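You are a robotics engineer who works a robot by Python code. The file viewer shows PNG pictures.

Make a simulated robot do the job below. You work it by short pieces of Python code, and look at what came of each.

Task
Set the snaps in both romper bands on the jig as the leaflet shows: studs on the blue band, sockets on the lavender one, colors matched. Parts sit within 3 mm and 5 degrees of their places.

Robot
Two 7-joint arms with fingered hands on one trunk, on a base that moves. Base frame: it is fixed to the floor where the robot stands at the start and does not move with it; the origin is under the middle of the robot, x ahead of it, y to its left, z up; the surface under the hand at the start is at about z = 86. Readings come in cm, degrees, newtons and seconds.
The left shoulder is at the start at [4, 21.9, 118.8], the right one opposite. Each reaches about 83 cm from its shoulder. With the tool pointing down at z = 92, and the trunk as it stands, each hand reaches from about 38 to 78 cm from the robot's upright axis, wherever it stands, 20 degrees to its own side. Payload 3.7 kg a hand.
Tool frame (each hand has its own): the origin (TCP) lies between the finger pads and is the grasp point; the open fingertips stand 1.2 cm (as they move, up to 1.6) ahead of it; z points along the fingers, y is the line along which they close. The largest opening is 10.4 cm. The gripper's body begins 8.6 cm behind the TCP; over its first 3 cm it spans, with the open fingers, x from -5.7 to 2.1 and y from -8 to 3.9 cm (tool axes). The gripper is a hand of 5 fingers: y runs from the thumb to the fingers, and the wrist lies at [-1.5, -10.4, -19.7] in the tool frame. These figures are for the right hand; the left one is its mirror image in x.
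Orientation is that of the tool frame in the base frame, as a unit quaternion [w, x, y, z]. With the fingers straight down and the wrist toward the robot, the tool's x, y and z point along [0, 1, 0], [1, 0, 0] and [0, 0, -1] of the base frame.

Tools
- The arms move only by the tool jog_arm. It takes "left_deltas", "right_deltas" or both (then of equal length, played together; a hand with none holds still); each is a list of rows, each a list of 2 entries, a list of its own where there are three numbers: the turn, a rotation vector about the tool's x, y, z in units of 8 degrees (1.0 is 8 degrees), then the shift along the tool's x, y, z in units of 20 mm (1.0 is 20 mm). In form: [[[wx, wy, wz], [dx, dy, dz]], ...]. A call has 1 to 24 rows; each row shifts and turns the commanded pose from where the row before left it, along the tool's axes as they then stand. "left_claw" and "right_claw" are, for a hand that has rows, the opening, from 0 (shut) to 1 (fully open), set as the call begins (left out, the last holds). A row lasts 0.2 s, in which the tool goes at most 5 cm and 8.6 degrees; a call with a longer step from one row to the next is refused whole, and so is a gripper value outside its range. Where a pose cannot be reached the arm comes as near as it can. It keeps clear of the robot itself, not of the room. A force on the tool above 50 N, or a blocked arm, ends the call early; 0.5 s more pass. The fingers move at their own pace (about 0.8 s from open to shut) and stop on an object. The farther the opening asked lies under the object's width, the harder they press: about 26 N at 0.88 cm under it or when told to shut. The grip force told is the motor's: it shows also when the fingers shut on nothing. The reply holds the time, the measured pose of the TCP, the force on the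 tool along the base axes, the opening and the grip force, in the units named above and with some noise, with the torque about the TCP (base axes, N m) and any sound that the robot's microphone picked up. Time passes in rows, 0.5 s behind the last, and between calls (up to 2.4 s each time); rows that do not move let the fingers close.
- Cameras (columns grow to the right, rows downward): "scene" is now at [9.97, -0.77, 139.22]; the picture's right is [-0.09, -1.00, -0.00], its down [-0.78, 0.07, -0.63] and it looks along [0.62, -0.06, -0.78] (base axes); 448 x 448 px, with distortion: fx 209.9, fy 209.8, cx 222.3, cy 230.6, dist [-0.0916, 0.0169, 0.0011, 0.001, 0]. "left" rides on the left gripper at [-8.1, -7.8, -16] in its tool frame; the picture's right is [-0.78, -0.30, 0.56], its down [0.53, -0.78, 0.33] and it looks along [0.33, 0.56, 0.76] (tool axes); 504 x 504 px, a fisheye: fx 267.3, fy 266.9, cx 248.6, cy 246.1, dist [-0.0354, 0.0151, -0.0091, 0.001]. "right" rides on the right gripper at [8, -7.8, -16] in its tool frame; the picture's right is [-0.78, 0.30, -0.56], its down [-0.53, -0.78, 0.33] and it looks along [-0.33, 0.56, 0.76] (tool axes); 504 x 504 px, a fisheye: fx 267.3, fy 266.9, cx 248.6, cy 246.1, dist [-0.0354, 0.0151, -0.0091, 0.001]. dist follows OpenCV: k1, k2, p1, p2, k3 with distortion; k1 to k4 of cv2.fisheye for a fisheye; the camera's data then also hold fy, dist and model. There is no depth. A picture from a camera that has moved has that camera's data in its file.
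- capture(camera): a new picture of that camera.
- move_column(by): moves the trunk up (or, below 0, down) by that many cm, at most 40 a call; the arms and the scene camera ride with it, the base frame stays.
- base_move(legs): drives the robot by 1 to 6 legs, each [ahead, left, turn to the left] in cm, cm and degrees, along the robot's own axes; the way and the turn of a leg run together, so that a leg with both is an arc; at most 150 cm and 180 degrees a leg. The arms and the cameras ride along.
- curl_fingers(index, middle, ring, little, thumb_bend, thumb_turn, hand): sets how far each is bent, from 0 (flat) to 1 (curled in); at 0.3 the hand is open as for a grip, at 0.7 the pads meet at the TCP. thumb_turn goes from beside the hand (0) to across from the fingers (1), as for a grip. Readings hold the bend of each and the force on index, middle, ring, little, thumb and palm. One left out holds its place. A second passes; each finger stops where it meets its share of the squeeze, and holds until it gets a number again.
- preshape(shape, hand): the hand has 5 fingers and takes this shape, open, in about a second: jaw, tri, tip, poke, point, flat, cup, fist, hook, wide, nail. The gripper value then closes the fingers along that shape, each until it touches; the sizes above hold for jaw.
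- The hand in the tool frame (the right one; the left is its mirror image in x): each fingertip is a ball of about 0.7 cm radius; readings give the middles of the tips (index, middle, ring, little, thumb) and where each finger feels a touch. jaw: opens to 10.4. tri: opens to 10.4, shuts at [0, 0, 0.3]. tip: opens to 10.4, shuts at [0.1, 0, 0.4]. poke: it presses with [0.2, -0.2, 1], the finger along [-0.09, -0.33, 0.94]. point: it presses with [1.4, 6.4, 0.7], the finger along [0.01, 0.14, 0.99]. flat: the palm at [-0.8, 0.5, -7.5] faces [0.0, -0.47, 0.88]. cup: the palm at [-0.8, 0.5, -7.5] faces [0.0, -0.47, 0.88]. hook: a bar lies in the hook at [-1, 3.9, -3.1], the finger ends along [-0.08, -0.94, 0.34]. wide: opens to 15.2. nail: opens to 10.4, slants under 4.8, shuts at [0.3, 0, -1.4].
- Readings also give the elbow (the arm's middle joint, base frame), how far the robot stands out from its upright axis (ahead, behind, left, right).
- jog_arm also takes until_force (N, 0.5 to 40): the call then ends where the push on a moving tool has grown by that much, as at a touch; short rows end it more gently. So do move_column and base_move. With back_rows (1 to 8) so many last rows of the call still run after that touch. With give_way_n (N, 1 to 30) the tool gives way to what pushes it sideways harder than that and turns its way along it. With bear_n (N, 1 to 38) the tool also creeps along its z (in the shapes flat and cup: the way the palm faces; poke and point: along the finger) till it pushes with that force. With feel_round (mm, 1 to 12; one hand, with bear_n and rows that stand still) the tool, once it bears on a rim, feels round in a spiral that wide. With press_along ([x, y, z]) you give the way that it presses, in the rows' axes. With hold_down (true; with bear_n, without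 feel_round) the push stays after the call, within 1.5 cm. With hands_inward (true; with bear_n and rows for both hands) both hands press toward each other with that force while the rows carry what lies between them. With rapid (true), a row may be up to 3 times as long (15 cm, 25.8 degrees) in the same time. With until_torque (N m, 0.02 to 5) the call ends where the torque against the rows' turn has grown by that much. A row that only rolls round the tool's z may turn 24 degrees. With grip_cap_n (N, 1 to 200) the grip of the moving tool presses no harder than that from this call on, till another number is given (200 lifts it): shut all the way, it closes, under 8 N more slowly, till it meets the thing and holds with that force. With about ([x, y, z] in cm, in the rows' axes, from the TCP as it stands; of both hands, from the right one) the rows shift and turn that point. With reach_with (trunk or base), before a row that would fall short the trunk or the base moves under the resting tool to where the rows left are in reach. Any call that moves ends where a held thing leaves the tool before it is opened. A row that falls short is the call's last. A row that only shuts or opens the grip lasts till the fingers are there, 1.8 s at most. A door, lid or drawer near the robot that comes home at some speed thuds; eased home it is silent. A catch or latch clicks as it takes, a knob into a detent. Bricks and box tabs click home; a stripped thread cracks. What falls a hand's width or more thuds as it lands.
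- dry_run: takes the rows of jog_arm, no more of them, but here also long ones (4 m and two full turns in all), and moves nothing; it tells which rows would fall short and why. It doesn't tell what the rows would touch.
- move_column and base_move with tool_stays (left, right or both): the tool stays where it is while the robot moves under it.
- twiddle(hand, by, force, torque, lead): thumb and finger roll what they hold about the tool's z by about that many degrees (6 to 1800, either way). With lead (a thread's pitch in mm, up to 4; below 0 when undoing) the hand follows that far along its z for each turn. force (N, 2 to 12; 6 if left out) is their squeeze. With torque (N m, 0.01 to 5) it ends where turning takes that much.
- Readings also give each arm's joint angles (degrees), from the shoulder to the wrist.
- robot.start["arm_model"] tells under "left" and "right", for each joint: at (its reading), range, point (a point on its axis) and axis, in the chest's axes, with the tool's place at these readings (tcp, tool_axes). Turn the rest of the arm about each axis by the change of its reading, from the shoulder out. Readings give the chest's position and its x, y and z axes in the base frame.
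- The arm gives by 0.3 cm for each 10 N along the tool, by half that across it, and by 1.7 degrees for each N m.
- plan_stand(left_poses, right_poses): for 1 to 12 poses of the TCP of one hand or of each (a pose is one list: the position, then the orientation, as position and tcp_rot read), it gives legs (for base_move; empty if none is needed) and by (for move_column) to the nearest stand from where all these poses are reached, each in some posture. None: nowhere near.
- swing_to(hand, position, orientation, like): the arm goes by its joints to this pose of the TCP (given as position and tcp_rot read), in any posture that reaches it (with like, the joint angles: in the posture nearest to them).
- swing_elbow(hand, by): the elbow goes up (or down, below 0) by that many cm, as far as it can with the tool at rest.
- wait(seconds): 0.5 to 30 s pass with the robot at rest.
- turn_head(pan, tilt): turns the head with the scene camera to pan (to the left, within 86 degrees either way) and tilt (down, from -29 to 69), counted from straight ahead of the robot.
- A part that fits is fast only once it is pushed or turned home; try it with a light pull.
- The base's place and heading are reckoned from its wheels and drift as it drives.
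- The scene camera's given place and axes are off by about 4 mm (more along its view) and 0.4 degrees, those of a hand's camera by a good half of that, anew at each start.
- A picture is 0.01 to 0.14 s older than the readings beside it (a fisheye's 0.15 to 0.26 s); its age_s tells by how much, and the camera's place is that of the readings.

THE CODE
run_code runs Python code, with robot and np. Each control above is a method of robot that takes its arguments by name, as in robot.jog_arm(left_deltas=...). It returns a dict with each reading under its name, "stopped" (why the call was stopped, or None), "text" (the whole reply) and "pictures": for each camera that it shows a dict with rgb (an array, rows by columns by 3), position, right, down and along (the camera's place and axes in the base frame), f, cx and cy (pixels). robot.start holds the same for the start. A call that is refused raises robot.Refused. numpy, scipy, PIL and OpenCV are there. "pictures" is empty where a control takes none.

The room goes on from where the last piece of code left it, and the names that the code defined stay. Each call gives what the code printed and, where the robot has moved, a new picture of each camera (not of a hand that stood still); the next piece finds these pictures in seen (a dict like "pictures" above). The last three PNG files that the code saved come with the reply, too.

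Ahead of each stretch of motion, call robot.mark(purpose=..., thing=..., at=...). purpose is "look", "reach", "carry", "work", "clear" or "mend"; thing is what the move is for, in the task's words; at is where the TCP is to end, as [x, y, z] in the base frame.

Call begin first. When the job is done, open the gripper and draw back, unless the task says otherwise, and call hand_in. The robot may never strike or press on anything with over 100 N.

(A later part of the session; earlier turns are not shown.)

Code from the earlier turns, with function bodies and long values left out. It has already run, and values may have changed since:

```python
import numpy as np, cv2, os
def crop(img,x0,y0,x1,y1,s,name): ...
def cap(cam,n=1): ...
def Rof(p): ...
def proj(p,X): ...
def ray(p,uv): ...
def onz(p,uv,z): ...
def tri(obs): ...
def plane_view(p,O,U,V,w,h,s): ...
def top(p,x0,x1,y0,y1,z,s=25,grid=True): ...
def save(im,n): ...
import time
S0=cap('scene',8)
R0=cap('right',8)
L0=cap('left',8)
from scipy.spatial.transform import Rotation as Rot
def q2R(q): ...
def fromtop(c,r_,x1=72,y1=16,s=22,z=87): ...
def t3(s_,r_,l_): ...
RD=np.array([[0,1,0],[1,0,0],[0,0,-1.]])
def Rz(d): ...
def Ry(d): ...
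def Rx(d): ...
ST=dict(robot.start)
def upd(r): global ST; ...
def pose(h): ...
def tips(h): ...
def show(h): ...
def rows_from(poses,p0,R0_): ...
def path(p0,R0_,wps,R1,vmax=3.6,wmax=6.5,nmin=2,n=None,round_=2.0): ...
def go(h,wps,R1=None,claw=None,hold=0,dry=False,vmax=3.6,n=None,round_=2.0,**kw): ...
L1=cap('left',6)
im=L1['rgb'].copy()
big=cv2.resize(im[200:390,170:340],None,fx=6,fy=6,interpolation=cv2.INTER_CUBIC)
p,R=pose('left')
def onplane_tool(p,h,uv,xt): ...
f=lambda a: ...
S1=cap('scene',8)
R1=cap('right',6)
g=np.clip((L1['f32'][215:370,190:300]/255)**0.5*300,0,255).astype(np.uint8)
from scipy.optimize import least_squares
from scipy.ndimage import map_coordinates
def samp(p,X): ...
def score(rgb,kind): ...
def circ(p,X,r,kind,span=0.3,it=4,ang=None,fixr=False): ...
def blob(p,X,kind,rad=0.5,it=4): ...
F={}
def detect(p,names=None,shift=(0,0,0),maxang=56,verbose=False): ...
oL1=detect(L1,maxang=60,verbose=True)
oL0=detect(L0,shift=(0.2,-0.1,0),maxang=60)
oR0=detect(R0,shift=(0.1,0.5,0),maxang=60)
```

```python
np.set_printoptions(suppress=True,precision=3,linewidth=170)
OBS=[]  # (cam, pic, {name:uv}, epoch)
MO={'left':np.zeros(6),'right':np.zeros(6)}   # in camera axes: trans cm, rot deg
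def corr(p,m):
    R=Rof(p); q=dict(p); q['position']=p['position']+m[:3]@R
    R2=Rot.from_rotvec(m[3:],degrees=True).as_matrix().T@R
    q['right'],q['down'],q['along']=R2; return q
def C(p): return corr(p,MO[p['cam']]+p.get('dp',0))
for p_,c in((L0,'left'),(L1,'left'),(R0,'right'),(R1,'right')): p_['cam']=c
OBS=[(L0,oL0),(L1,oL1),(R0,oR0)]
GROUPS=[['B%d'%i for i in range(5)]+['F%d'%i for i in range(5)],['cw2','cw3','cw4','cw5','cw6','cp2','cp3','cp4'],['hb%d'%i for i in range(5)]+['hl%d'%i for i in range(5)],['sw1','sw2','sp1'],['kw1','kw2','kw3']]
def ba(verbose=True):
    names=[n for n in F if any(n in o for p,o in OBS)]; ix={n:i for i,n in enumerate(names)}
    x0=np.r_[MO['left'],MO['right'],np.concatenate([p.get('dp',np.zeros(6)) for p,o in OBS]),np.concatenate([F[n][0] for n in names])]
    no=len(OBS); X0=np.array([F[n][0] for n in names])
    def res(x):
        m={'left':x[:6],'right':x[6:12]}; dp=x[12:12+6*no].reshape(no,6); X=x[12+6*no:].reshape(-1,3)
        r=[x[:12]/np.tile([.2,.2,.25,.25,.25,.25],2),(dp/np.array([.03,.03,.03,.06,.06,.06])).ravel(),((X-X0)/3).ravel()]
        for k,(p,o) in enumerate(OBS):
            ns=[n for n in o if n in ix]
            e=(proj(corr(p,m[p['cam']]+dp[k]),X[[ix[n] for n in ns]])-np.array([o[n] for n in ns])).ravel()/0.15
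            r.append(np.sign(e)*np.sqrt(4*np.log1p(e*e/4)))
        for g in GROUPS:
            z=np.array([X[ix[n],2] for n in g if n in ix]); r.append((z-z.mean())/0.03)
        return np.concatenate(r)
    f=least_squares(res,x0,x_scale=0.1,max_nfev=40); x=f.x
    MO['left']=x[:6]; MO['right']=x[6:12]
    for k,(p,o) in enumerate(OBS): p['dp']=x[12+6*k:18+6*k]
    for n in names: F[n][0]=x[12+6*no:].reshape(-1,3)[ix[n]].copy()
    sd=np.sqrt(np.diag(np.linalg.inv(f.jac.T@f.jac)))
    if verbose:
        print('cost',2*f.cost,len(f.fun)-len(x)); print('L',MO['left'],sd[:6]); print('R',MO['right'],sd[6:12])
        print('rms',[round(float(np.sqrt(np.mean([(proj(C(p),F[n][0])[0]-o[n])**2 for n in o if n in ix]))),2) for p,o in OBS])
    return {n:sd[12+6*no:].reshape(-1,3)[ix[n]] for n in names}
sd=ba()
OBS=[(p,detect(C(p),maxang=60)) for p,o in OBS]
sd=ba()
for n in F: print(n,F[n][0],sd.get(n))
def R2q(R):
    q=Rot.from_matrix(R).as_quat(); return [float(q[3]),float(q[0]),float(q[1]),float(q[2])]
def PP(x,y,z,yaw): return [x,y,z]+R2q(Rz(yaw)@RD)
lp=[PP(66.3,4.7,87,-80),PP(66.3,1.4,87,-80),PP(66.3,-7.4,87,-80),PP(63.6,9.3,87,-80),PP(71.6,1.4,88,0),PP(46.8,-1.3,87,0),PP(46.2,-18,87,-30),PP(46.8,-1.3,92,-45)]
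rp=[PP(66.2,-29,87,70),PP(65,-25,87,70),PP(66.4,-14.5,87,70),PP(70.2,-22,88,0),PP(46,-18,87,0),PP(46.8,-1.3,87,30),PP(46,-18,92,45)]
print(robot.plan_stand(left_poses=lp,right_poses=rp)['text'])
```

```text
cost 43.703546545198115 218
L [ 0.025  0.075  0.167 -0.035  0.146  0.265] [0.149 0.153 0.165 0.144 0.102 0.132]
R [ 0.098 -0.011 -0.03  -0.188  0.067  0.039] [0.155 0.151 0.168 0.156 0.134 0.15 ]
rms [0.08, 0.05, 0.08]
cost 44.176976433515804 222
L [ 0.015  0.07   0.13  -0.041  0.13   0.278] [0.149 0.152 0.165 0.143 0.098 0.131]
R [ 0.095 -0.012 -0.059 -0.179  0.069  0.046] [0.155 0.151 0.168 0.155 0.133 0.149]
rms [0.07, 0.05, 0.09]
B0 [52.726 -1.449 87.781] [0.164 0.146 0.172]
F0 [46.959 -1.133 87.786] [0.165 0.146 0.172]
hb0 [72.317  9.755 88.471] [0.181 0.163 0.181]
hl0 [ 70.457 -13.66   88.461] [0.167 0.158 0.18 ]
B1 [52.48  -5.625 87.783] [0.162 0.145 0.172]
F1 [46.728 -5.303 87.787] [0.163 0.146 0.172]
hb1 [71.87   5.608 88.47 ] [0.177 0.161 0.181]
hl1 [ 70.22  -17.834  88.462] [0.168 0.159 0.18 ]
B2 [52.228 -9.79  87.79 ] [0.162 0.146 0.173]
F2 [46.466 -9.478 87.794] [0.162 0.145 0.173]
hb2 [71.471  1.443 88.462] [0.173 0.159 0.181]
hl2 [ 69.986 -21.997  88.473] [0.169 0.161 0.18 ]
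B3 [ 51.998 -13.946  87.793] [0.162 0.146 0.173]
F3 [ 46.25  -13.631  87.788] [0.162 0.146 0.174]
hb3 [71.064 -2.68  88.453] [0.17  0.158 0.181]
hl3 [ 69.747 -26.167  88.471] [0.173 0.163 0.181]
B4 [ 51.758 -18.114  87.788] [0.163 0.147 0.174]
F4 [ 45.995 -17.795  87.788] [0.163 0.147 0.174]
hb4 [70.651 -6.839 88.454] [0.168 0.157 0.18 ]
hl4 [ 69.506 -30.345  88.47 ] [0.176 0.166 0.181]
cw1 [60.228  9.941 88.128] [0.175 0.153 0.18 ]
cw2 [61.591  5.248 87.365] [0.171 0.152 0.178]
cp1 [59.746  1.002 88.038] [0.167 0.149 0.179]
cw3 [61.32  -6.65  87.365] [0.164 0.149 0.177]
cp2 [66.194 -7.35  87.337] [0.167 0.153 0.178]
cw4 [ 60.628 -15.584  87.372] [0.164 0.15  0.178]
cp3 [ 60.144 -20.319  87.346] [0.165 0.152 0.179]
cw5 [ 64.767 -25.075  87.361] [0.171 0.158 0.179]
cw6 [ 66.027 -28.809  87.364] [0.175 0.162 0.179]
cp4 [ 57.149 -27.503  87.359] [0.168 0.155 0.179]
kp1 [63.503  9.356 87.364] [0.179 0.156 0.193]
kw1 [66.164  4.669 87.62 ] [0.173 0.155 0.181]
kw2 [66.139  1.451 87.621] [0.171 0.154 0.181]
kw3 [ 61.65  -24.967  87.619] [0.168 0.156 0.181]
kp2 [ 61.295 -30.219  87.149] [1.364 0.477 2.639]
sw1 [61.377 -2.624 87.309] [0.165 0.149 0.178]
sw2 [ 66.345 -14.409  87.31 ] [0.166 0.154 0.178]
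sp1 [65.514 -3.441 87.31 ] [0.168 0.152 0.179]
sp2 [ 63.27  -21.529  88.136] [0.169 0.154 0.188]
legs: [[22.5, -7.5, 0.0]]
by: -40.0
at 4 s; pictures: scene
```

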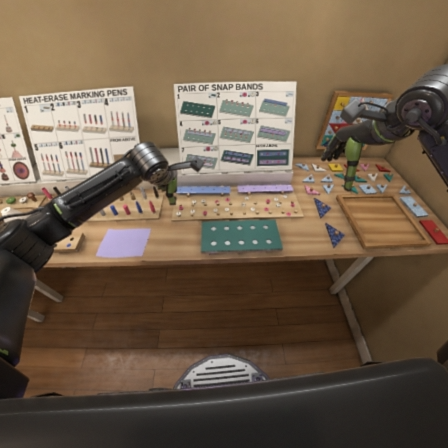

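```python
AM=robot.start['arm_model']
def fk(h,q):
    m=AM[h]; R=np.eye(3); t=np.zeros(3); pts=[]
    for i in range(7):
        a=np.array(m['axis'][i]); a=a/np.linalg.norm(a); p=np.array(m['point'][i])
        pts.append(R@p+t)
        Ri=Rot.from_rotvec(a*np.radians(q[i]-m['at'][i])).as_matrix()
        t=t+R@(p-Ri@p); R=R@Ri
    return R@np.array(m['tcp'])+t,R@np.array(m['tool_axes']).T,pts
def ik(h,p,R,chest,q0=None,mar=4):
    m=AM[h]; rg=np.array(m['range']); q0=np.array(ST[h+'_joint angles'] if q0 is None else q0,float)
    lo=rg[:,0]+mar; hi=rg[:,1]-mar; lo[3]=18
    def res(q):
        a,A,_=fk(h,q); return np.r_[a+chest-p,Rot.from_matrix(A@R.T).as_rotvec(degrees=True)*0.3,(q-q0)*0.001]
    f=least_squares(res,np.clip(q0,lo+.1,hi-.1),bounds=(lo,hi),max_nfev=30)
    return np.linalg.norm(f.fun[:6]),f.x
print(fk('left',ST['left_joint angles'])[0]+ST['chest position'])
t0=time.time()
for ch in ([0.3,0,118.6],[8,-8,118.6],[12,-8,118.6]):
    print('chest',ch)
    for h,s in(('left',-1),('right',1)):
        for pt in ([(66.2,4.7),(66.2,-7.4),(66.3,-14.4),(71.5,1.4),(47,-1.1),(46.5,-9.5),(46,-17.8),(52.5,-9.8)] if h=='left' else [(66,-28.8),(66.3,-14.4),(70,-22),(46,-17.8),(46.5,-9.5),(47,-1.1),(52.5,-9.8)]):
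            print(h,pt,[ (y,round(float(ik(h,np.array([*pt,87]),Rz(s*y)@RD,np.array(ch))[0]),1)) for y in(-30,0,30,60,90)])
print(time.time()-t0)
```

```text
[60.059  9.946 95.453]
chest [0.3, 0, 118.6]
left (66.2, 4.7) [(-30, 0.0), (0, 0.0), (30, 0.0), (60, 0.0), (90, 2.6)]
left (66.2, -7.4) [(-30, 1.9), (0, 0.0), (30, 0.0), (60, 1.1), (90, 4.2)]
left (66.3, -14.4) [(-30, 5.1), (0, 2.4), (30, 1.4), (60, 3.0), (90, 5.8)]
left (71.5, 1.4) [(-30, 2.0), (0, 0.3), (30, 0.8), (60, 3.1), (90, 6.2)]
left (47, -1.1) [(-30, 0.0), (0, 0.0), (30, 0.0), (60, 0.0), (90, 0.0)]
left (46.5, -9.5) [(-30, 0.0), (0, 0.0), (30, 0.0), (60, 0.0), (90, 0.0)]
left (46, -17.8) [(-30, 1.5), (0, 0.0), (30, 0.0), (60, 0.0), (90, 0.0)]
left (52.5, -9.8) [(-30, 0.0), (0, 0.0), (30, 0.0), (60, 0.0), (90, 0.0)]
right (66, -28.8) [(-30, 0.0), (0, 0.0), (30, 3.3), (60, 8.5), (90, 6.7)]
right (66.3, -14.4) [(-30, 0.0), (0, 0.0), (30, 0.8), (60, 6.4), (90, 5.8)]
right (70, -22) [(-30, 0.0), (0, 0.0), (30, 3.3), (60, 8.5), (90, 7.3)]
right (46, -17.8) [(-30, 0.0), (0, 0.0), (30, 0.0), (60, 1.7), (90, 7.1)]
right (46.5, -9.5) [(-30, 0.0), (0, 0.0), (30, 0.0), (60, 0.1), (90, 5.3)]
right (47, -1.1) [(-30, 0.0), (0, 0.0), (30, 0.0), (60, 0.0), (90, 4.2)]
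right (52.5, -9.8) [(-30, 0.0), (0, 0.0), (30, 0.0), (60, 1.8), (90, 6.8)]
chest [8, -8, 118.6]
left (66.2, 4.7) [(-30, 0.0), (0, 0.0), (30, 0.0), (60, 0.0), (90, 0.0)]
left (66.2, -7.4) [(-30, 0.0), (0, 0.0), (30, 0.0), (60, 0.0), (90, 0.0)]
left (66.3, -14.4) [(-30, 0.0), (0, 0.0), (30, 0.0), (60, 0.0), (90, 0.0)]
left (71.5, 1.4) [(-30, 0.0), (0, 0.0), (30, 0.0), (60, 0.0), (90, 1.0)]
left (47, -1.1) [(-30, 0.0), (0, 0.0), (30, 0.0), (60, 0.0), (90, 0.0)]
left (46.5, -9.5) [(-30, 0.0), (0, 0.0), (30, 0.0), (60, 0.0), (90, 0.0)]
left (46, -17.8) [(-30, 0.0), (0, 0.0), (30, 0.0), (60, 0.0), (90, 0.0)]
left (52.5, -9.8) [(-30, 0.0), (0, 0.0), (30, 0.0), (60, 0.0), (90, 0.0)]
right (66, -28.8) [(-30, 0.0), (0, 0.0), (30, 0.0), (60, 5.1), (90, 6.1)]
right (66.3, -14.4) [(-30, 0.0), (0, 0.0), (30, 0.0), (60, 3.2), (90, 4.9)]
right (70, -22) [(-30, 0.0), (0, 0.0), (30, 0.0), (60, 5.2), (90, 5.5)]
right (46, -17.8) [(-30, 0.0), (0, 0.0), (30, 0.0), (60, 0.0), (90, 3.3)]
right (46.5, -9.5) [(-30, 0.0), (0, 0.0), (30, 0.0), (60, 0.0), (90, 1.9)]
right (47, -1.1) [(-30, 0.0), (0, 0.0), (30, 0.0), (60, 0.0), (90, 0.5)]
right (52.5, -9.8) [(-30, 0.0), (0, 0.0), (30, 0.0), (60, 0.0), (90, 3.6)]
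chest [12, -8, 118.6]
left (66.2, 4.7) [(-30, 0.0), (0, 0.0), (30, 0.0), (60, 0.0), (90, 0.0)]
left (66.2, -7.4) [(-30, 0.0), (0, 0.0), (30, 0.0), (60, 0.0), (90, 0.0)]
left (66.3, -14.4) [(-30, 0.0), (0, 0.0), (30, 0.0), (60, 0.0), (90, 0.0)]
left (71.5, 1.4) [(-30, 0.0), (0, 0.0), (30, 0.0), (60, 0.0), (90, 0.0)]
left (47, -1.1) [(-30, 0.0), (0, 0.0), (30, 0.0), (60, 0.0), (90, 0.0)]
left (46.5, -9.5) [(-30, 0.0), (0, 0.0), (30, 0.0), (60, 0.0), (90, 0.0)]
left (46, -17.8) [(-30, 0.0), (0, 0.0), (30, 0.0), (60, 0.0), (90, 0.0)]
left (52.5, -9.8) [(-30, 0.0), (0, 0.0), (30, 0.0), (60, 0.0), (90, 0.0)]
right (66, -28.8) [(-30, 0.0), (0, 0.0), (30, 0.0), (60, 4.2), (90, 9.3)]
right (66.3, -14.4) [(-30, 0.0), (0, 0.0), (30, 0.0), (60, 2.0), (90, 6.9)]
right (70, -22) [(-30, 0.0), (0, 0.0), (30, 0.0), (60, 4.0), (90, 5.8)]
right (46, -17.8) [(-30, 0.0), (0, 0.0), (30, 0.0), (60, 0.0), (90, 2.3)]
right (46.5, -9.5) [(-30, 0.0), (0, 0.0), (30, 0.0), (60, 0.0), (90, 0.6)]
right (47, -1.1) [(-30, 0.0), (0, 0.0), (30, 0.0), (60, 0.0), (90, 0.3)]
right (52.5, -9.8) [(-30, 0.0), (0, 0.0), (30, 0.0), (60, 0.0), (90, 2.5)]
22.704749822616577
at 4 s; pictures: none, as the robot has not moved
```

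```python
print('floor pts',onz(S1,[(375,362),(360,320),(345,290),(332,291),(368,364),(222,355),(176,388),(266,380),(62,300),(42,320)],0))
print('table',onz(S1,[(225,258),(445,252),(385,160)],86))
save(cv2.resize(S1['rgb'],None,fx=2.4,fy=2.4,interpolation=cv2.INTER_CUBIC),'a.png')
# ledge: vertical-plane views at guessed x, in the tray's frame
TH=np.degrees(np.arctan2(F['B0'][0][0]-F['B4'][0][0],F['B0'][0][1]-F['B4'][0][1])); print('jig yaw',-TH)
ims=[]
for p in (L0,L1,R0):
    ims.append(top(C(p),70,82,-25,12,86.3,28))
save(np.vstack(ims),'b.png')
ims=[]
for p in (L0,L1,R0):
    ims.append(top(C(p),70,82,-25,12,92.5,28))
save(np.vstack(ims),'c.png')
```

```text
floor pts [[ 13.387 -92.089   0.   ]
 [ 38.088 -94.115   0.   ]
 [ 59.426 -92.886   0.   ]
 [ 59.825 -83.007   0.   ]
 [ 13.01  -87.26    0.   ]
 [ 27.99   -2.104   0.   ]
 [ 13.403  24.543   0.   ]
 [ 12.87  -25.327   0.   ]
 [ 69.009 107.819   0.   ]
 [ 55.476 117.332   0.   ]]
table [[ 42.073  -4.453  86.   ]
 [ 37.065 -76.137  86.   ]
 [ 89.23  -87.054  86.   ]]
jig yaw -3.324366038964128
at 4 s; pictures: a.png, b.png, c.png
```

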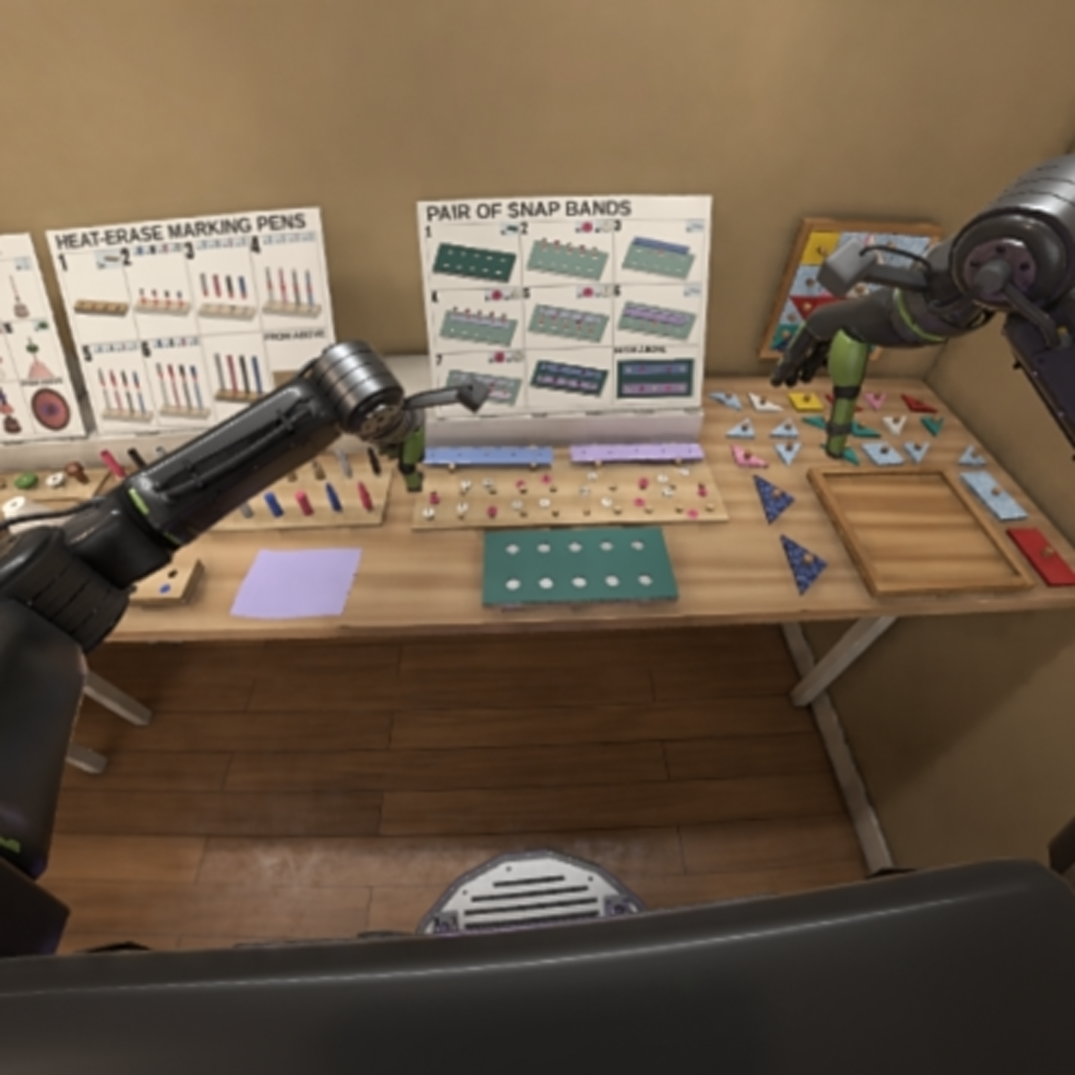

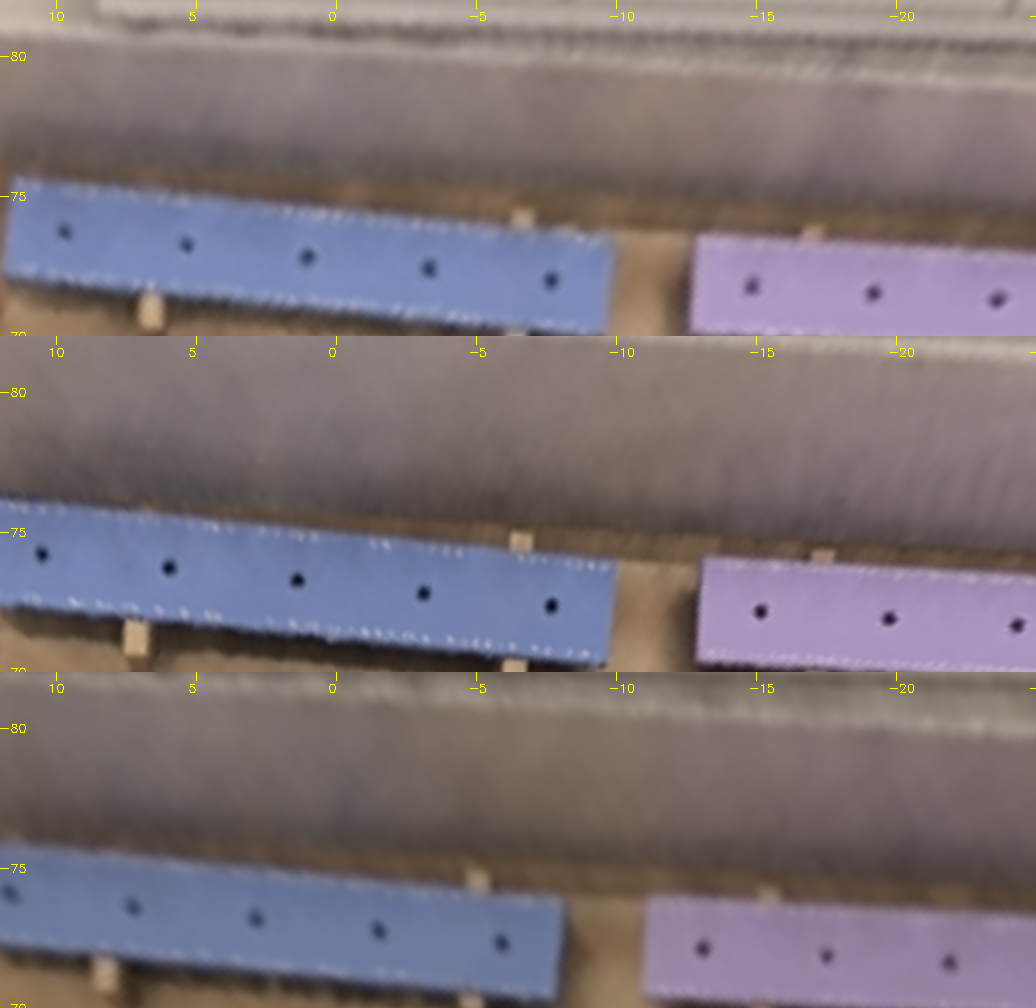

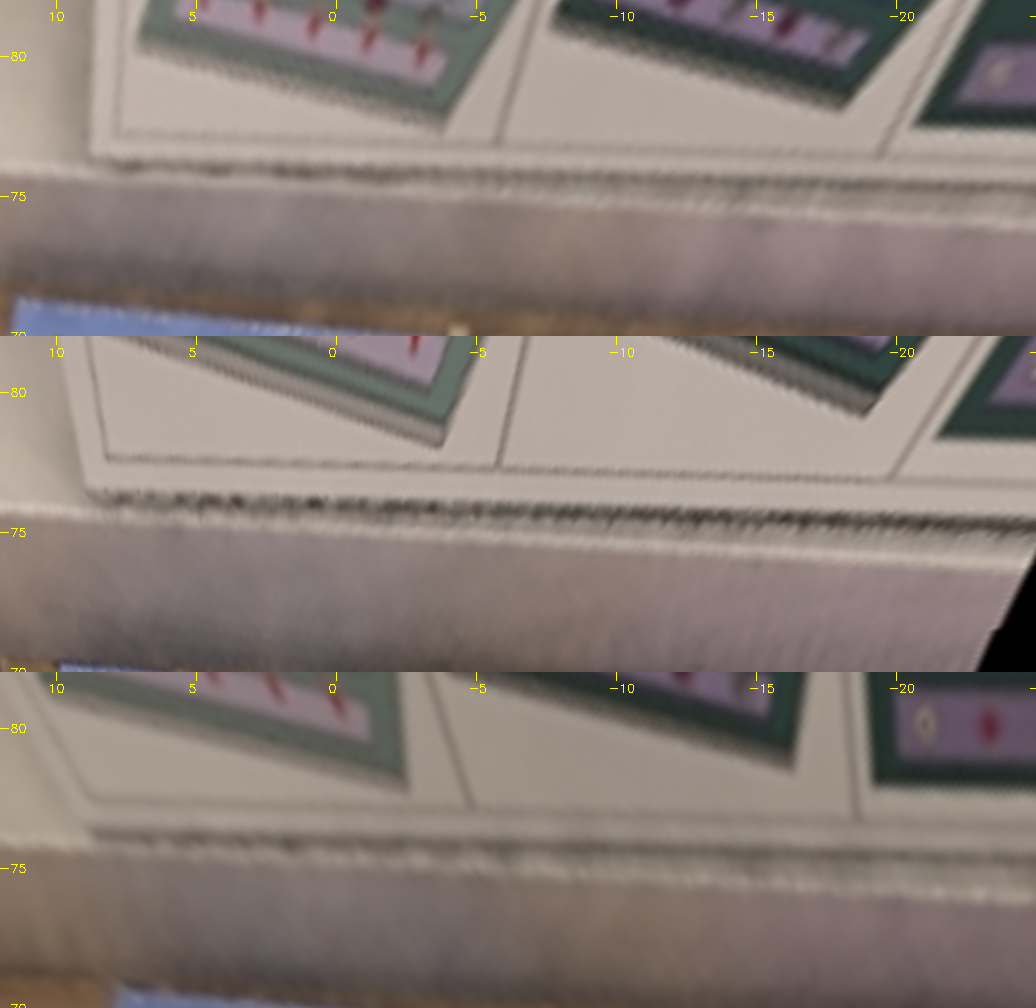

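```python
save(top(C(L1),55,72,-12,13,87.95,46),'a.png')
save(top(C(R0),55,72,-34,-9,87.95,46),'b.png')
```

```text
at 4 s; pictures: a.png, b.png
```

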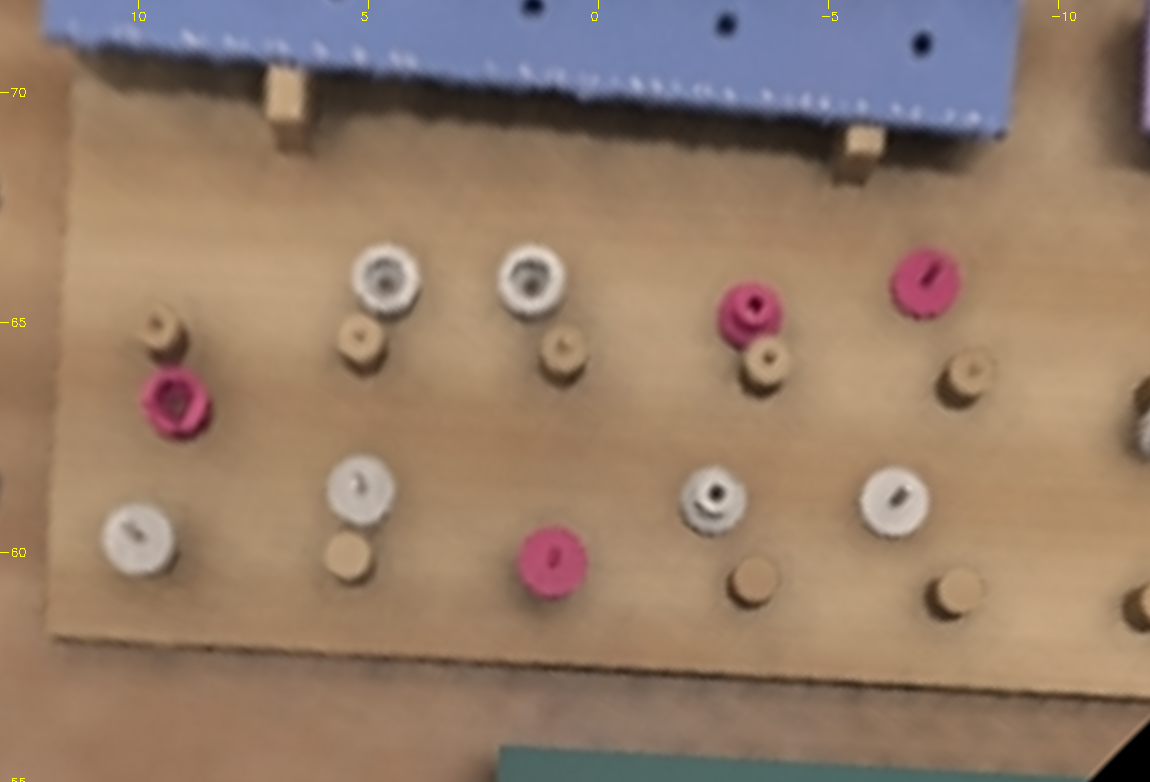

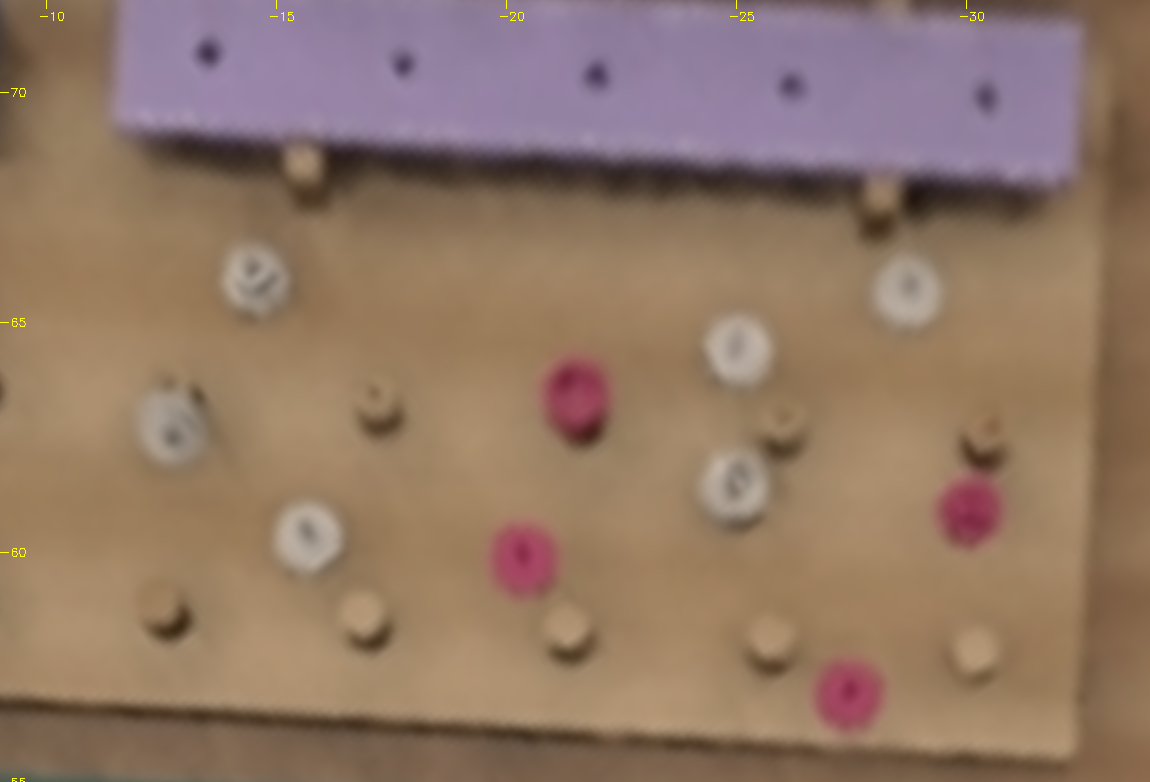

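```python
ZT=87.2
POSTS=[(60.15-0.255*i,9.8-4.44*i,0.5,0.8) for i in range(10)]+[(64.87-0.265*i,9.55-4.44*i,0.5,1.05) for i in range(10)]
SUP=[(69.6,6.75),(68.7,-5.75),(68.1,-15.6),(67.4,-28.1)]
F['sw3']=[np.array([62.75,-12.7,87.8]),'white',0.75]; F['kp2'][0]=np.array([61.2,-30.15,87.4])
gone=set()
def clear(n,yaw,gone,half=1.95,X=None):
    X=F[n][0] if X is None else X; u=Rz(yaw)@[1,0,0]; z0=X[2]-ZT-0.15 if X[2]>87.95 else 0
    S=[(-s,0.7,0.8) for s in(1.45,half)]+[(-half-2.4*t,0.7+1.2*t,0.8) for t in np.linspace(0,1,6)]+[(s,0.7,0.7) for s in(1.45,half)]+[(half+1.25*t,0.7+1.5*t,0.7) for t in np.linspace(0,1,4)]+[(half+1.25+1.4*t,2.2+2*t,0.8) for t in np.linspace(0,1,4)]
    ob=list(POSTS)+[(x+0.1+0.4*k,y,0.45,1.1) for x,y in SUP for k in range(10)]
    for m in F:
        if m[0] in 'csk' and m!=n and m not in gone: ob.append((F[m][0][0],F[m][0][1],0.77,F[m][0][2]-ZT+0.5))
    for b in('hb','hl'):
        if b not in gone:
            for t in np.linspace(-0.1,1.1,30):
                Y=F[b+'0'][0]*(1-t)+F[b+'4'][0]*t; ob.append((Y[0],Y[1],1.7,1.3))
    ob=np.array(ob); best=9
    ob=ob[np.hypot(ob[:,0]-X[0],ob[:,1]-X[1])>0.45]
    for s,h,r in S:
        c=X[:2]+u[:2]*s; d=np.maximum(np.hypot(ob[:,0]-c[0],ob[:,1]-c[1])-ob[:,2],0); dz=np.maximum(h+z0-ob[:,3],0)
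        best=min(best,(np.hypot(d,dz)-r).min())
    return best
order=['cw1','cp1','cw2','cp2','cw3','hb','sw1','sp1','sw2','sp2','sw3','cw4','cp3','cw5','cp4','cw6','hl','kw1','kp1','kw2','kp2','kw3']
Y=list(range(-120,61,10)); print('    ',' '.join('%4d'%y for y in Y)); g=set()
for n in order:
    if n[0]!='h': print('%4s'%n,' '.join('%4.1f'%clear(n,y,g) for y in Y))
    g.add(n)
```

```text
-120 -110 -100  -90  -80  -70  -60  -50  -40  -30  -20  -10    0   10   20   30   40   50   60
 cw1  1.7  1.5  1.4  1.4  1.5  1.5  1.3  1.0  0.7  0.5  0.4  0.3  0.4  0.5  0.7  1.0  1.3  1.6  1.4
 cp1  0.7  0.7  0.6  0.6  0.7  0.8  0.8  0.9  1.1  1.3  1.4  1.2  1.2  1.3  1.6  1.9  1.6  1.4  1.2
 cw2  0.1  0.1  0.3  0.6  0.2  0.2  0.2 -0.0 -0.3 -0.5 -0.8 -0.8 -0.8 -0.8 -0.6 -0.4 -0.1  0.1  0.2
 cp2  0.2  0.6  0.2 -0.1 -0.2 -0.1 -0.3 -0.2 -0.0 -0.3 -0.3 -0.4 -0.4 -0.8 -0.8 -0.8 -0.4 -0.0  0.3
 cw3 -0.1  0.2 -0.1 -0.1 -0.0 -0.2 -0.3 -0.2 -0.5 -0.5 -0.4 -0.0  0.0 -0.4 -0.7 -0.7 -0.7 -0.4 -0.0
 sw1  0.0  0.4  0.6  0.6  0.1 -0.2 -0.2  0.0 -0.2 -0.5 -0.5 -0.3 -0.4 -0.7 -0.8 -0.8 -0.7 -0.3 -0.0
 sp1 -0.0  0.2  0.0  0.1 -0.2 -0.2  0.0  0.2  0.0 -0.2 -0.5 -0.7 -0.8 -0.8 -0.8 -0.8 -0.6 -0.4 -0.1
 sw2  0.0  0.6  1.0  0.7  0.5  0.2 -0.1 -0.5 -0.7 -0.7 -0.6 -0.7 -0.7 -0.6 -0.5 -0.3 -0.4 -0.3  0.2
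 sp2  0.5  0.5  0.6  0.5  0.6  0.7  0.7  0.6  0.4  0.3  0.3  0.3  0.4  0.7  0.9  0.9  0.6  0.3  0.2
 sw3 -0.1 -0.1 -0.1  0.1  0.4  0.2  0.1 -0.0 -0.2 -0.3 -0.4 -0.5 -0.5 -0.5 -0.5 -0.4 -0.3 -0.3 -0.3
 cw4 -0.1  0.3  0.6  0.5  0.1 -0.3 -0.4 -0.2 -0.3 -0.5 -0.3 -0.0 -0.0 -0.4 -0.7 -0.8 -0.8 -0.5 -0.2
 cp3 -0.1  0.1  0.4  0.4 -0.0 -0.2 -0.2  0.1 -0.1 -0.3 -0.4 -0.2 -0.3 -0.7 -0.8 -0.8 -0.8 -0.6 -0.2
 cw5  0.1  0.4  0.6  0.5 -0.0 -0.4 -0.4 -0.1  0.4 -0.1 -0.5 -0.8 -0.8 -0.7 -0.8 -0.8 -0.7 -0.3  0.0
 cp4 -0.8 -0.8 -0.7 -0.3 -0.4 -0.4 -0.2  0.1  0.4  0.7  1.1  0.9  0.6  0.4  0.1 -0.1 -0.4 -0.7 -0.7
 cw6 -0.4 -0.1  0.2  0.4  0.6  0.2 -0.2 -0.5 -0.7 -0.7 -0.7 -0.7 -0.7 -0.7 -0.7 -0.7 -0.7 -0.5 -0.2
 kw1  0.2 -0.1 -0.4 -0.4 -0.3 -0.1 -0.1 -0.4 -0.6 -0.8 -0.8 -0.8 -0.8 -0.6 -0.3 -0.1  0.1  0.2 -0.2
 kp1 -0.1  0.2  0.4  0.6  0.6  0.6  0.4  0.2 -0.0 -0.3 -0.5 -0.7 -0.7 -0.7 -0.7 -0.7 -0.4 -0.2  0.0
 kw2 -0.0  0.2  0.5  0.3 -0.2 -0.4 -0.4  0.0  0.5  0.3  0.0 -0.2 -0.5 -0.8 -0.8 -0.8 -0.7 -0.4 -0.1
 kp2 -0.1 -0.2 -0.0  0.2  0.4  0.2 -0.1 -0.3 -0.5 -0.7 -0.7 -0.7 -0.7 -0.7 -0.4 -0.2  0.0  0.2  0.4
 kw3 -0.4 -0.5 -0.3 -0.0 -0.3 -0.5 -0.7 -0.7 -0.7 -0.7 -0.6 -0.4 -0.2 -0.4 -0.3  0.0  0.5  0.4  0.1
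at 4 s; pictures: none, as the robot has not moved
```

```python
for ch in ([15.3,-12,118.6],):
    for n,y in [('cw1',-90),('cw2',-90),('kw1',-100),('kp1',-80),('sw2',-100),('cw5',-100),('cw6',-80),('kp2',-80),('kw3',40),('kw3',-90),('cp4',-20),('hb2',-5),('hl2',-3),('B0',-90),('B0',-110),('B4',-100),('B2',-3),('F0',-100),('F0',-20),('F4',-100),('F2',-3)]:
        e,q=ik('left',F[n][0],Rz(y)@RD,np.array(ch)); print(n,y,round(e,2),np.round(q),np.round(fk('left',q)[2][3]+ch))
```

```text
cw1 -90 0.0 [ 54.  54. -59.  92. 102. -73. -62.] [ 36.  35. 108.]
cw2 -90 0.0 [ 57.  47. -63.  90.  99. -70. -58.] [ 39.  32. 107.]
kw1 -100 0.0 [ 66.  38. -70.  71. 106. -77. -74.] [ 43.  28. 109.]
kp1 -80 0.0 [ 56.  51. -61.  88.  99. -67. -55.] [ 37.  34. 108.]
sw2 -100 0.01 [ 67.  14. -72.  64.  96. -70. -59.] [ 48.  16. 107.]
cw5 -100 0.0 [ 68.  -2. -72.  54.  90. -68. -54.] [ 49.   7. 107.]
cw6 -80 0.0 [ 65.  -6. -69.  56.  73. -60. -28.] [ 48.   5. 106.]
kp2 -80 0.0 [ 68.  -2. -81.  69.  74. -55. -14.] [ 49.   7. 107.]
kw3 40 0.0 [  65.  -19.  -82.   64.   29. -110.  113.] [ 46.  -2. 107.]
kw3 -90 0.0 [ 64.   4. -72.  72.  79. -63. -31.] [ 48.  11. 106.]
cp4 -20 0.0 [ 63.  -2. -85.  93.  28. -85.  72.] [ 47.   7. 105.]
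hb2 -5 0.0 [ 64.  36. -74.  96.  40. -70.  56.] [ 43.  27. 108.]
hl2 -3 0.0 [ 71.  -1. -84.  73.  35. -78.  73.] [ 49.   7. 109.]
B0 -90 0.0 [ 51.  49. -63. 113.  87. -65. -36.] [ 37.  33. 105.]
B0 -110 0.0 [ 57.  44. -67. 105.  98. -73. -58.] [ 39.  31. 106.]
B4 -100 0.0 [ 58.  20. -72. 101.  78. -68. -28.] [ 45.  19. 103.]
B2 -3 0.0 [  56.   24.  -83.  127.   23. -102.   87.] [ 44.  21. 102.]
F0 -100 0.0 [ 50.  53. -65. 122.  89. -66. -41.] [ 35.  34. 106.]
F0 -20 1.72 [ 44.  47. -71. 140.  28. -86.  62.] [ 36.  32. 103.]
F4 -100 0.0 [ 60.  24. -79. 114.  74. -63. -17.] [ 45.  21. 104.]
F2 -3 0.0 [  54.   22.  -87.  136.   19. -111.   93.] [ 43.  20. 101.]
at 4 s; pictures: none, as the robot has not moved
```

```python
robot.mark(purpose='reach',thing='white cap',at=[60.3,9.9,95])
r=upd(robot.base_move(legs=[[14,-12,0]],tool_stays='left')); print(r['text'])
L2=cap('left',5); L2['cam']='left'
save(top(C(L2),44,76,-12,14,87.5,36),'a.png')
o=detect(C(L2),maxang=60,verbose=False)
for n in o: print(n,onz(C(L2),o[n],F[n][0][2])[0]-F[n][0])
```

```text
t: 8.5
left_position: [60.54, 9.62, 95.16]
left_tcp_rot: [-0.001, 0.707, 0.708, -0.001]
left_wrist_force: [-0.1, 0.4, -0.8]
left_moment: [-0.03, 0.0, -0.04]
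left_opening: 2.71
left_finger_force: 0.0
left_shape: nail
left_bend: [0.71, 0.93, 0.95, 0.96, 0.5, 1.0]
left_finger forces: [0.1, 0.0, 0.0, 0.1, 0.0, 0.0]
left_fingertips: [[-0.18, 1.96, -1.5], [1.0, -0.43, -4.71], [2.53, -0.7, -5.52], [3.55, -0.85, -6.22], [-0.21, -2.11, -1.5]]
left_joint angles: [63.0, 59.2, -66.6, 124.7, 46.1, -79.8, 62.8]
left_elbow: [34.48, 35.78, 111.59]
right_position: [63.05, -43.72, 110.55]
right_tcp_rot: [-0.001, 0.707, 0.707, -0.001]
right_wrist_force: [0.6, 0.2, 0.7]
right_moment: [0.01, 0.04, 0.02]
right_opening: 10.37
right_finger_force: 0.1
right_shape: jaw
right_bend: [0.3, 0.3, 0.3, 0.3, 0.3, 0.97]
right_finger forces: [0.0, 0.1, 0.0, 0.1, 0.0, 0.1]
right_fingertips: [[0.58, 5.8, 0.26], [-1.1, 5.91, 0.45], [-2.91, 5.86, 0.0], [-4.31, 5.75, -1.92], [0.02, -5.91, 0.18]]
right_joint angles: [69.1, 61.7, -40.1, 111.5, -113.7, 94.4, -142.5]
right_elbow: [33.9, -61.57, 114.51]
trunk travel left (down, up): [-42.6, 4.5]
robot x, y, heading: [14.16, -12.17, -0.1]
stands out: [56.4, 32.5, 55.2, 57.1]
chest position: [14.5, -12.38, 118.92]
chest axes: [[1.0, 0.0023, -0.0017], [-0.0023, 1.0, 0.0005], [0.0017, -0.0005, 1.0]]
head pan, tilt: [-5.1, 51.0]
B0 [ 0.182 -0.086  0.   ]
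F0 [ 0.237 -0.107  0.   ]
hb0 [-0.074 -0.17   0.   ]
hl0 [0.038 0.066 0.   ]
B1 [ 0.202 -0.041  0.   ]
hb1 [-0.02  -0.099  0.   ]
hl1 [0.066 0.127 0.   ]
hb2 [-0.013 -0.038  0.   ]
hl2 [0.061 0.176 0.   ]
hb3 [-0.008 -0.022  0.   ]
hb4 [-0.008  0.016  0.   ]
cw1 [ 0.079 -0.179  0.   ]
cw2 [ 0.074 -0.13   0.   ]
cp1 [ 0.116 -0.088  0.   ]
cw3 [ 0.123 -0.011  0.   ]
cp2 [0.069 0.006 0.   ]
kp1 [ 0.064 -0.134  0.   ]
kw1 [ 0.023 -0.097  0.   ]
kw2 [ 0.035 -0.061  0.   ]
sw1 [ 0.112 -0.042  0.   ]
sw2 [0.096 0.065 0.   ]
sp1 [ 0.088 -0.032  0.   ]
sw3 [0.228 0.117 0.   ]
at 9 s; pictures: scene, right, a.png
```

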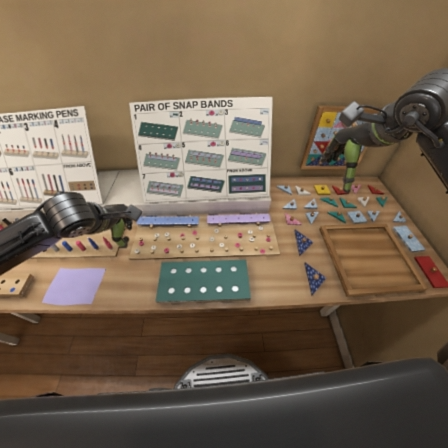

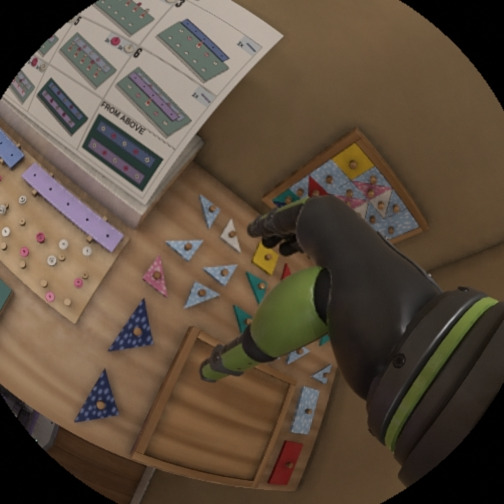

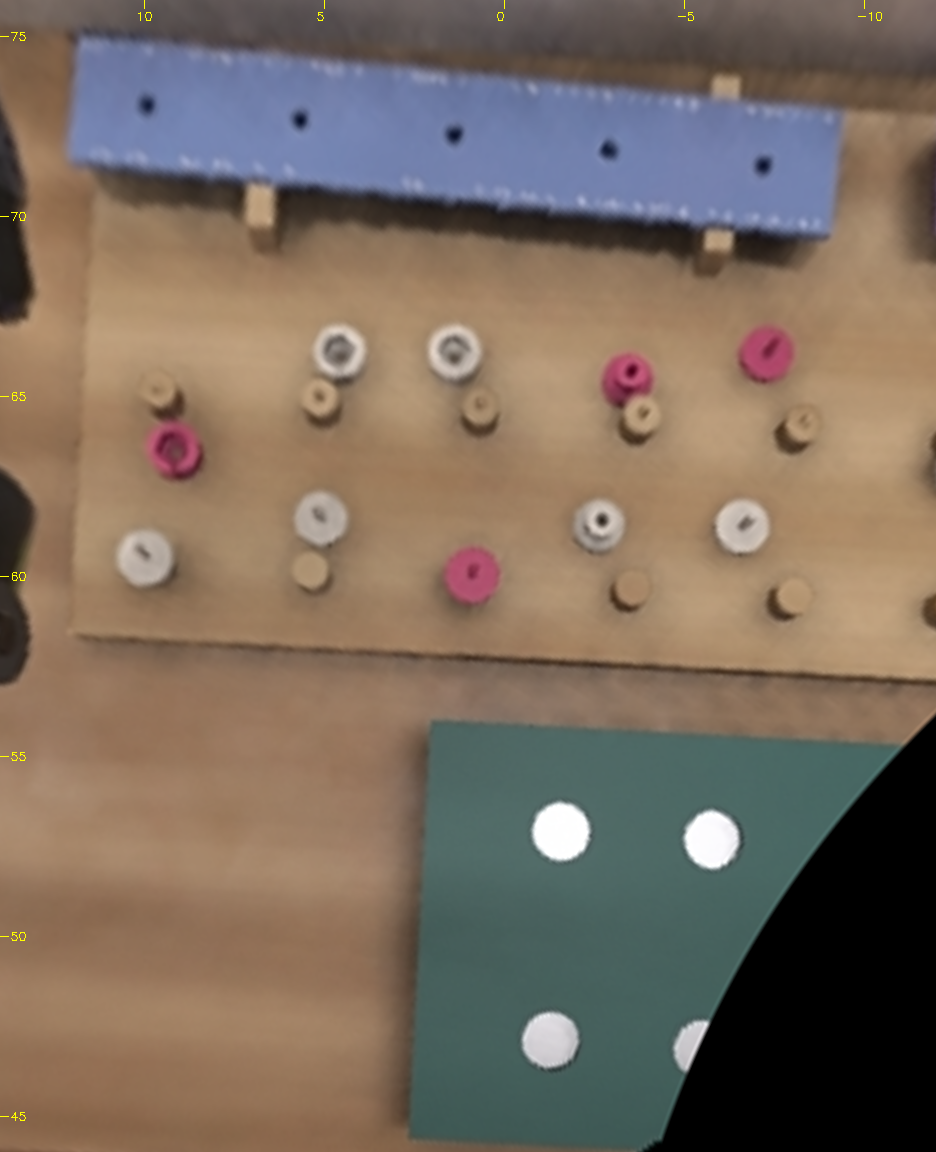

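```python
print('black top',tri([(C(L0),(210+257/3,686/3)),(S0,(130+243/10,135+520/10))]))
print('red top',tri([(C(L0),(210+304/3,789/3)),(S0,(130+205/10,135+660/10))]))
print('red base',onz(C(L0),(210+327/3,808/3),87.2),'black base',onz(C(L0),(210+286/3,712/3),87.2))
# rigid re-registration of the old pictures and map
R2=cap('right',5); R2['cam']='right'
oL2=detect(C(L2),maxang=60); oL2.pop('sw3',None)
def rigid(p,o):
    ns=list(o); X=np.array([F[n][0] for n in ns]); U_=np.array([o[n] for n in ns]); c=np.array([60,-10,87.5])
    f=least_squares(lambda t:np.r_[(proj(C(p),(X-c)@Rz(t[3]).T+c+t[:3])-U_).ravel(),t[2]/0.3],np.zeros(4),loss='cauchy',f_scale=0.3)
    return f.x,c,np.sqrt(np.mean(f.fun**2))
t,c,e=rigid(L2,oL2); print(t,e)
Rr=Rz(t[3])
for p,o in OBS:
    p['position']=Rr@(p['position']-c)+c+t[:3]
    for k in('right','down','along'): p[k]=Rr@p[k]
    p['loose']=4
for n in F: F[n][0]=Rr@(F[n][0]-c)+c+t[:3]
POSTS=[tuple((Rr@(np.array([x,y,87.5])-c)+c+t[:3])[:2])+(r_,h_) for x,y,r_,h_ in POSTS]
SUP=[tuple((Rr@(np.array([x,y,87.5])-c)+c+t[:3])[:2]) for x,y in SUP]
from scipy.sparse import lil_matrix
def ba(verbose=True):
    names=[n for n in F if any(n in o for p,o in OBS)]; ix={n:i for i,n in enumerate(names)}
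    x0=np.r_[MO['left'],MO['right'],np.concatenate([p.get('dp',np.zeros(6)) for p,o in OBS]),np.concatenate([F[n][0] for n in names])]
    no=len(OBS); X0=np.array([F[n][0] for n in names]); lo=np.array([p.get('loose',1) for p,o in OBS])[:,None]
    I=[[ix[n] for n in o if n in ix] for p,o in OBS]; U_=[np.array([o[n] for n in o if n in ix]) for p,o in OBS]
    def res(x):
        m={'left':x[:6],'right':x[6:12]}; dp=x[12:12+6*no].reshape(no,6); X=x[12+6*no:].reshape(-1,3)
        r=[x[:12]/np.tile([.2,.2,.25,.25,.25,.25],2),(dp/lo/np.array([.03,.03,.03,.06,.06,.06])).ravel(),((X-X0)/3).ravel()]
        for k,(p,o) in enumerate(OBS):
            e=(proj(corr(p,m[p['cam']]+dp[k]),X[I[k]])-U_[k]).ravel()/0.15
            r.append(np.sign(e)*np.sqrt(4*np.log1p(e*e/4)))
        for g in GROUPS:
            z=np.array([X[ix[n],2] for n in g if n in ix])
            if len(z): r.append((z-z.mean())/0.03)
        return np.concatenate(r)
    f=least_squares(res,x0,x_scale=0.1,max_nfev=15); x=f.x
    MO['left']=x[:6]; MO['right']=x[6:12]
    for k,(p,o) in enumerate(OBS): p['dp']=x[12+6*k:18+6*k]
    for n in names: F[n][0]=x[12+6*no:].reshape(-1,3)[ix[n]].copy()
    sd=np.sqrt(np.diag(np.linalg.inv(f.jac.T@f.jac)))
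    if verbose:
        print('cost',round(2*f.cost),len(f.fun)-len(x)); print('L',MO['left'],sd[:6]); print('R',MO['right'],sd[6:12])
        print('rms',[round(float(np.sqrt(np.mean([(proj(C(p),F[n][0])[0]-o[n])**2 for n in o if n in ix]))),2) for p,o in OBS])
    return {n:sd[12+6*no:].reshape(-1,3)[ix[n]] for n in names}
oR2=detect(C(R2),maxang=60); oR2.pop('sw3',None)
OBS+= [(L2,oL2),(R2,oR2)]
sd=ba()
for n in ['cw1','cw2','B0','B4']: print(n,F[n][0],sd[n])
```

```text
black top (array([70.366, 18.31 , 91.466]), [array([ 0.3, -0.4]), array([-0.3,  0.1])])
red top (array([62.391, 18.512, 92.085]), [array([ 0.6, -0.6]), array([-0.5,  0.1])])
red base [[62.663 18.857 87.2  ]] black base [[70.118 18.292 87.2  ]]
[ 0.211 -0.095 -0.222  0.167] 0.14570017244757905
cost 54 294
L [ 0.026  0.035  0.045  0.053 -0.066  0.155] [0.153 0.155 0.17  0.167 0.13  0.143]
R [ 0.024 -0.011 -0.037 -0.124  0.05  -0.041] [0.161 0.154 0.172 0.175 0.15  0.146]
rms [0.08, 0.05, 0.09, 0.05, 0.04]
cw1 [60.451  9.841 87.978] [0.179 0.174 0.202]
cw2 [61.834  5.147 87.219] [0.176 0.165 0.2  ]
B0 [52.989 -1.594 87.618] [0.167 0.152 0.196]
B4 [ 52.09  -18.268  87.623] [0.166 0.148 0.198]
at 9 s; pictures: none, as the robot has not moved
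```

```python
X=F['cw2'][0]; Rg=Rz(-90)@RD
M=np.array([-0.2,-0.07,0])
tgt=np.r_[X[:2],88.8]-Rg@M
robot.mark(purpose='reach',thing='white cap',at=[float(tgt[0]),float(tgt[1]),86.3])
r=go('left',[[*tgt[:2],92],tgt],Rg,claw=0.24,hold=1)
def shot(cam='left',n=4):
    p=cap(cam,n); p['cam']=cam; p['tcp'],p['R']=pose(cam); p['tips']=np.array(ST[cam+'_fingertips']); return p
L3=shot()
o=detect(C(L3),maxang=60); o.pop('sw3',None)
for n in o: print(n,onz(C(L3),o[n],F[n][0][2])[0]-F[n][0])
def zoom(p,name,box=(195,215,325,345),s=8,pts=(),gam=0.7):
    x0,y0,x1,y1=box
    g=np.clip((p['f32'][y0:y1,x0:x1]/255)**gam*265,0,255).astype(np.uint8)
    big=cv2.resize(g,None,fx=s,fy=s,interpolation=cv2.INTER_CUBIC)
    for X in pts:
        for uv in proj(C(p),X):
            c=((uv-[x0,y0]+0.5)*s-0.5); cv2.circle(big,(int(round(c[0])),int(round(c[1]))),1,(0,255,0),-1)
    if name: save(big,name)
    return big
def ring(X,r,n=36):
    a=np.linspace(0,2*np.pi,n,endpoint=False); return np.array(X)+r*np.stack([np.cos(a),np.sin(a),0*a],1)
zoom(L3,'a.png',pts=[ring(X,0.76),tips('left')[[0,4]]])
```

```text
left t 13.2 pos [61.98  5.22 88.87] rot err [ -0.09   0.09 -90.11] F [-1.7, -0.7, -0.8] open 2.49 grip 0.1 ff [0.0, 0.0, 0.0, 0.0, 0.0, 0.0] stopped None
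   idx [61.8   3.34 90.3 ] thumb [61.83  7.2  90.3 ] mid [61.81  5.27 90.3 ] tool [[-0.18, 1.88, -1.43], [1.0, -0.43, -4.71], [2.53, -0.7, -5.52], [3.55, -0.85, -6.22], [-0.16, -1.98, -1.43]]
hb0 [ 0.088 -0.011  0.   ]
hl1 [ 0.166 -0.212  0.   ]
hl2 [ 0.249 -0.25   0.   ]
hl3 [ 0.277 -0.309  0.   ]
hl4 [ 0.319 -0.317  0.   ]
cw1 [ 0.12  -0.017  0.   ]
cw2 [ 0.099 -0.     0.   ]
cp1 [ 0.154 -0.081  0.   ]
cw3 [ 0.146 -0.095  0.   ]
cp2 [-0.015 -0.157  0.   ]
cw4 [ 0.145 -0.157  0.   ]
cp3 [ 0.123 -0.039  0.   ]
cw5 [ 0.16  -0.193  0.   ]
cw6 [ 0.115 -0.222  0.   ]
cp4 [ 0.125 -0.069  0.   ]
kw1 [-0.332 -0.411  0.   ]
kw2 [-0.197 -0.128  0.   ]
kw3 [ 0.152 -0.226  0.   ]
kp2 [ 0.144 -0.045  0.   ]
sw1 [ 0.128 -0.054  0.   ]
sw2 [ 0.138 -0.107  0.   ]
sp2 [0.108 0.057 0.   ]
at 13 s; pictures: scene, left, a.png
```

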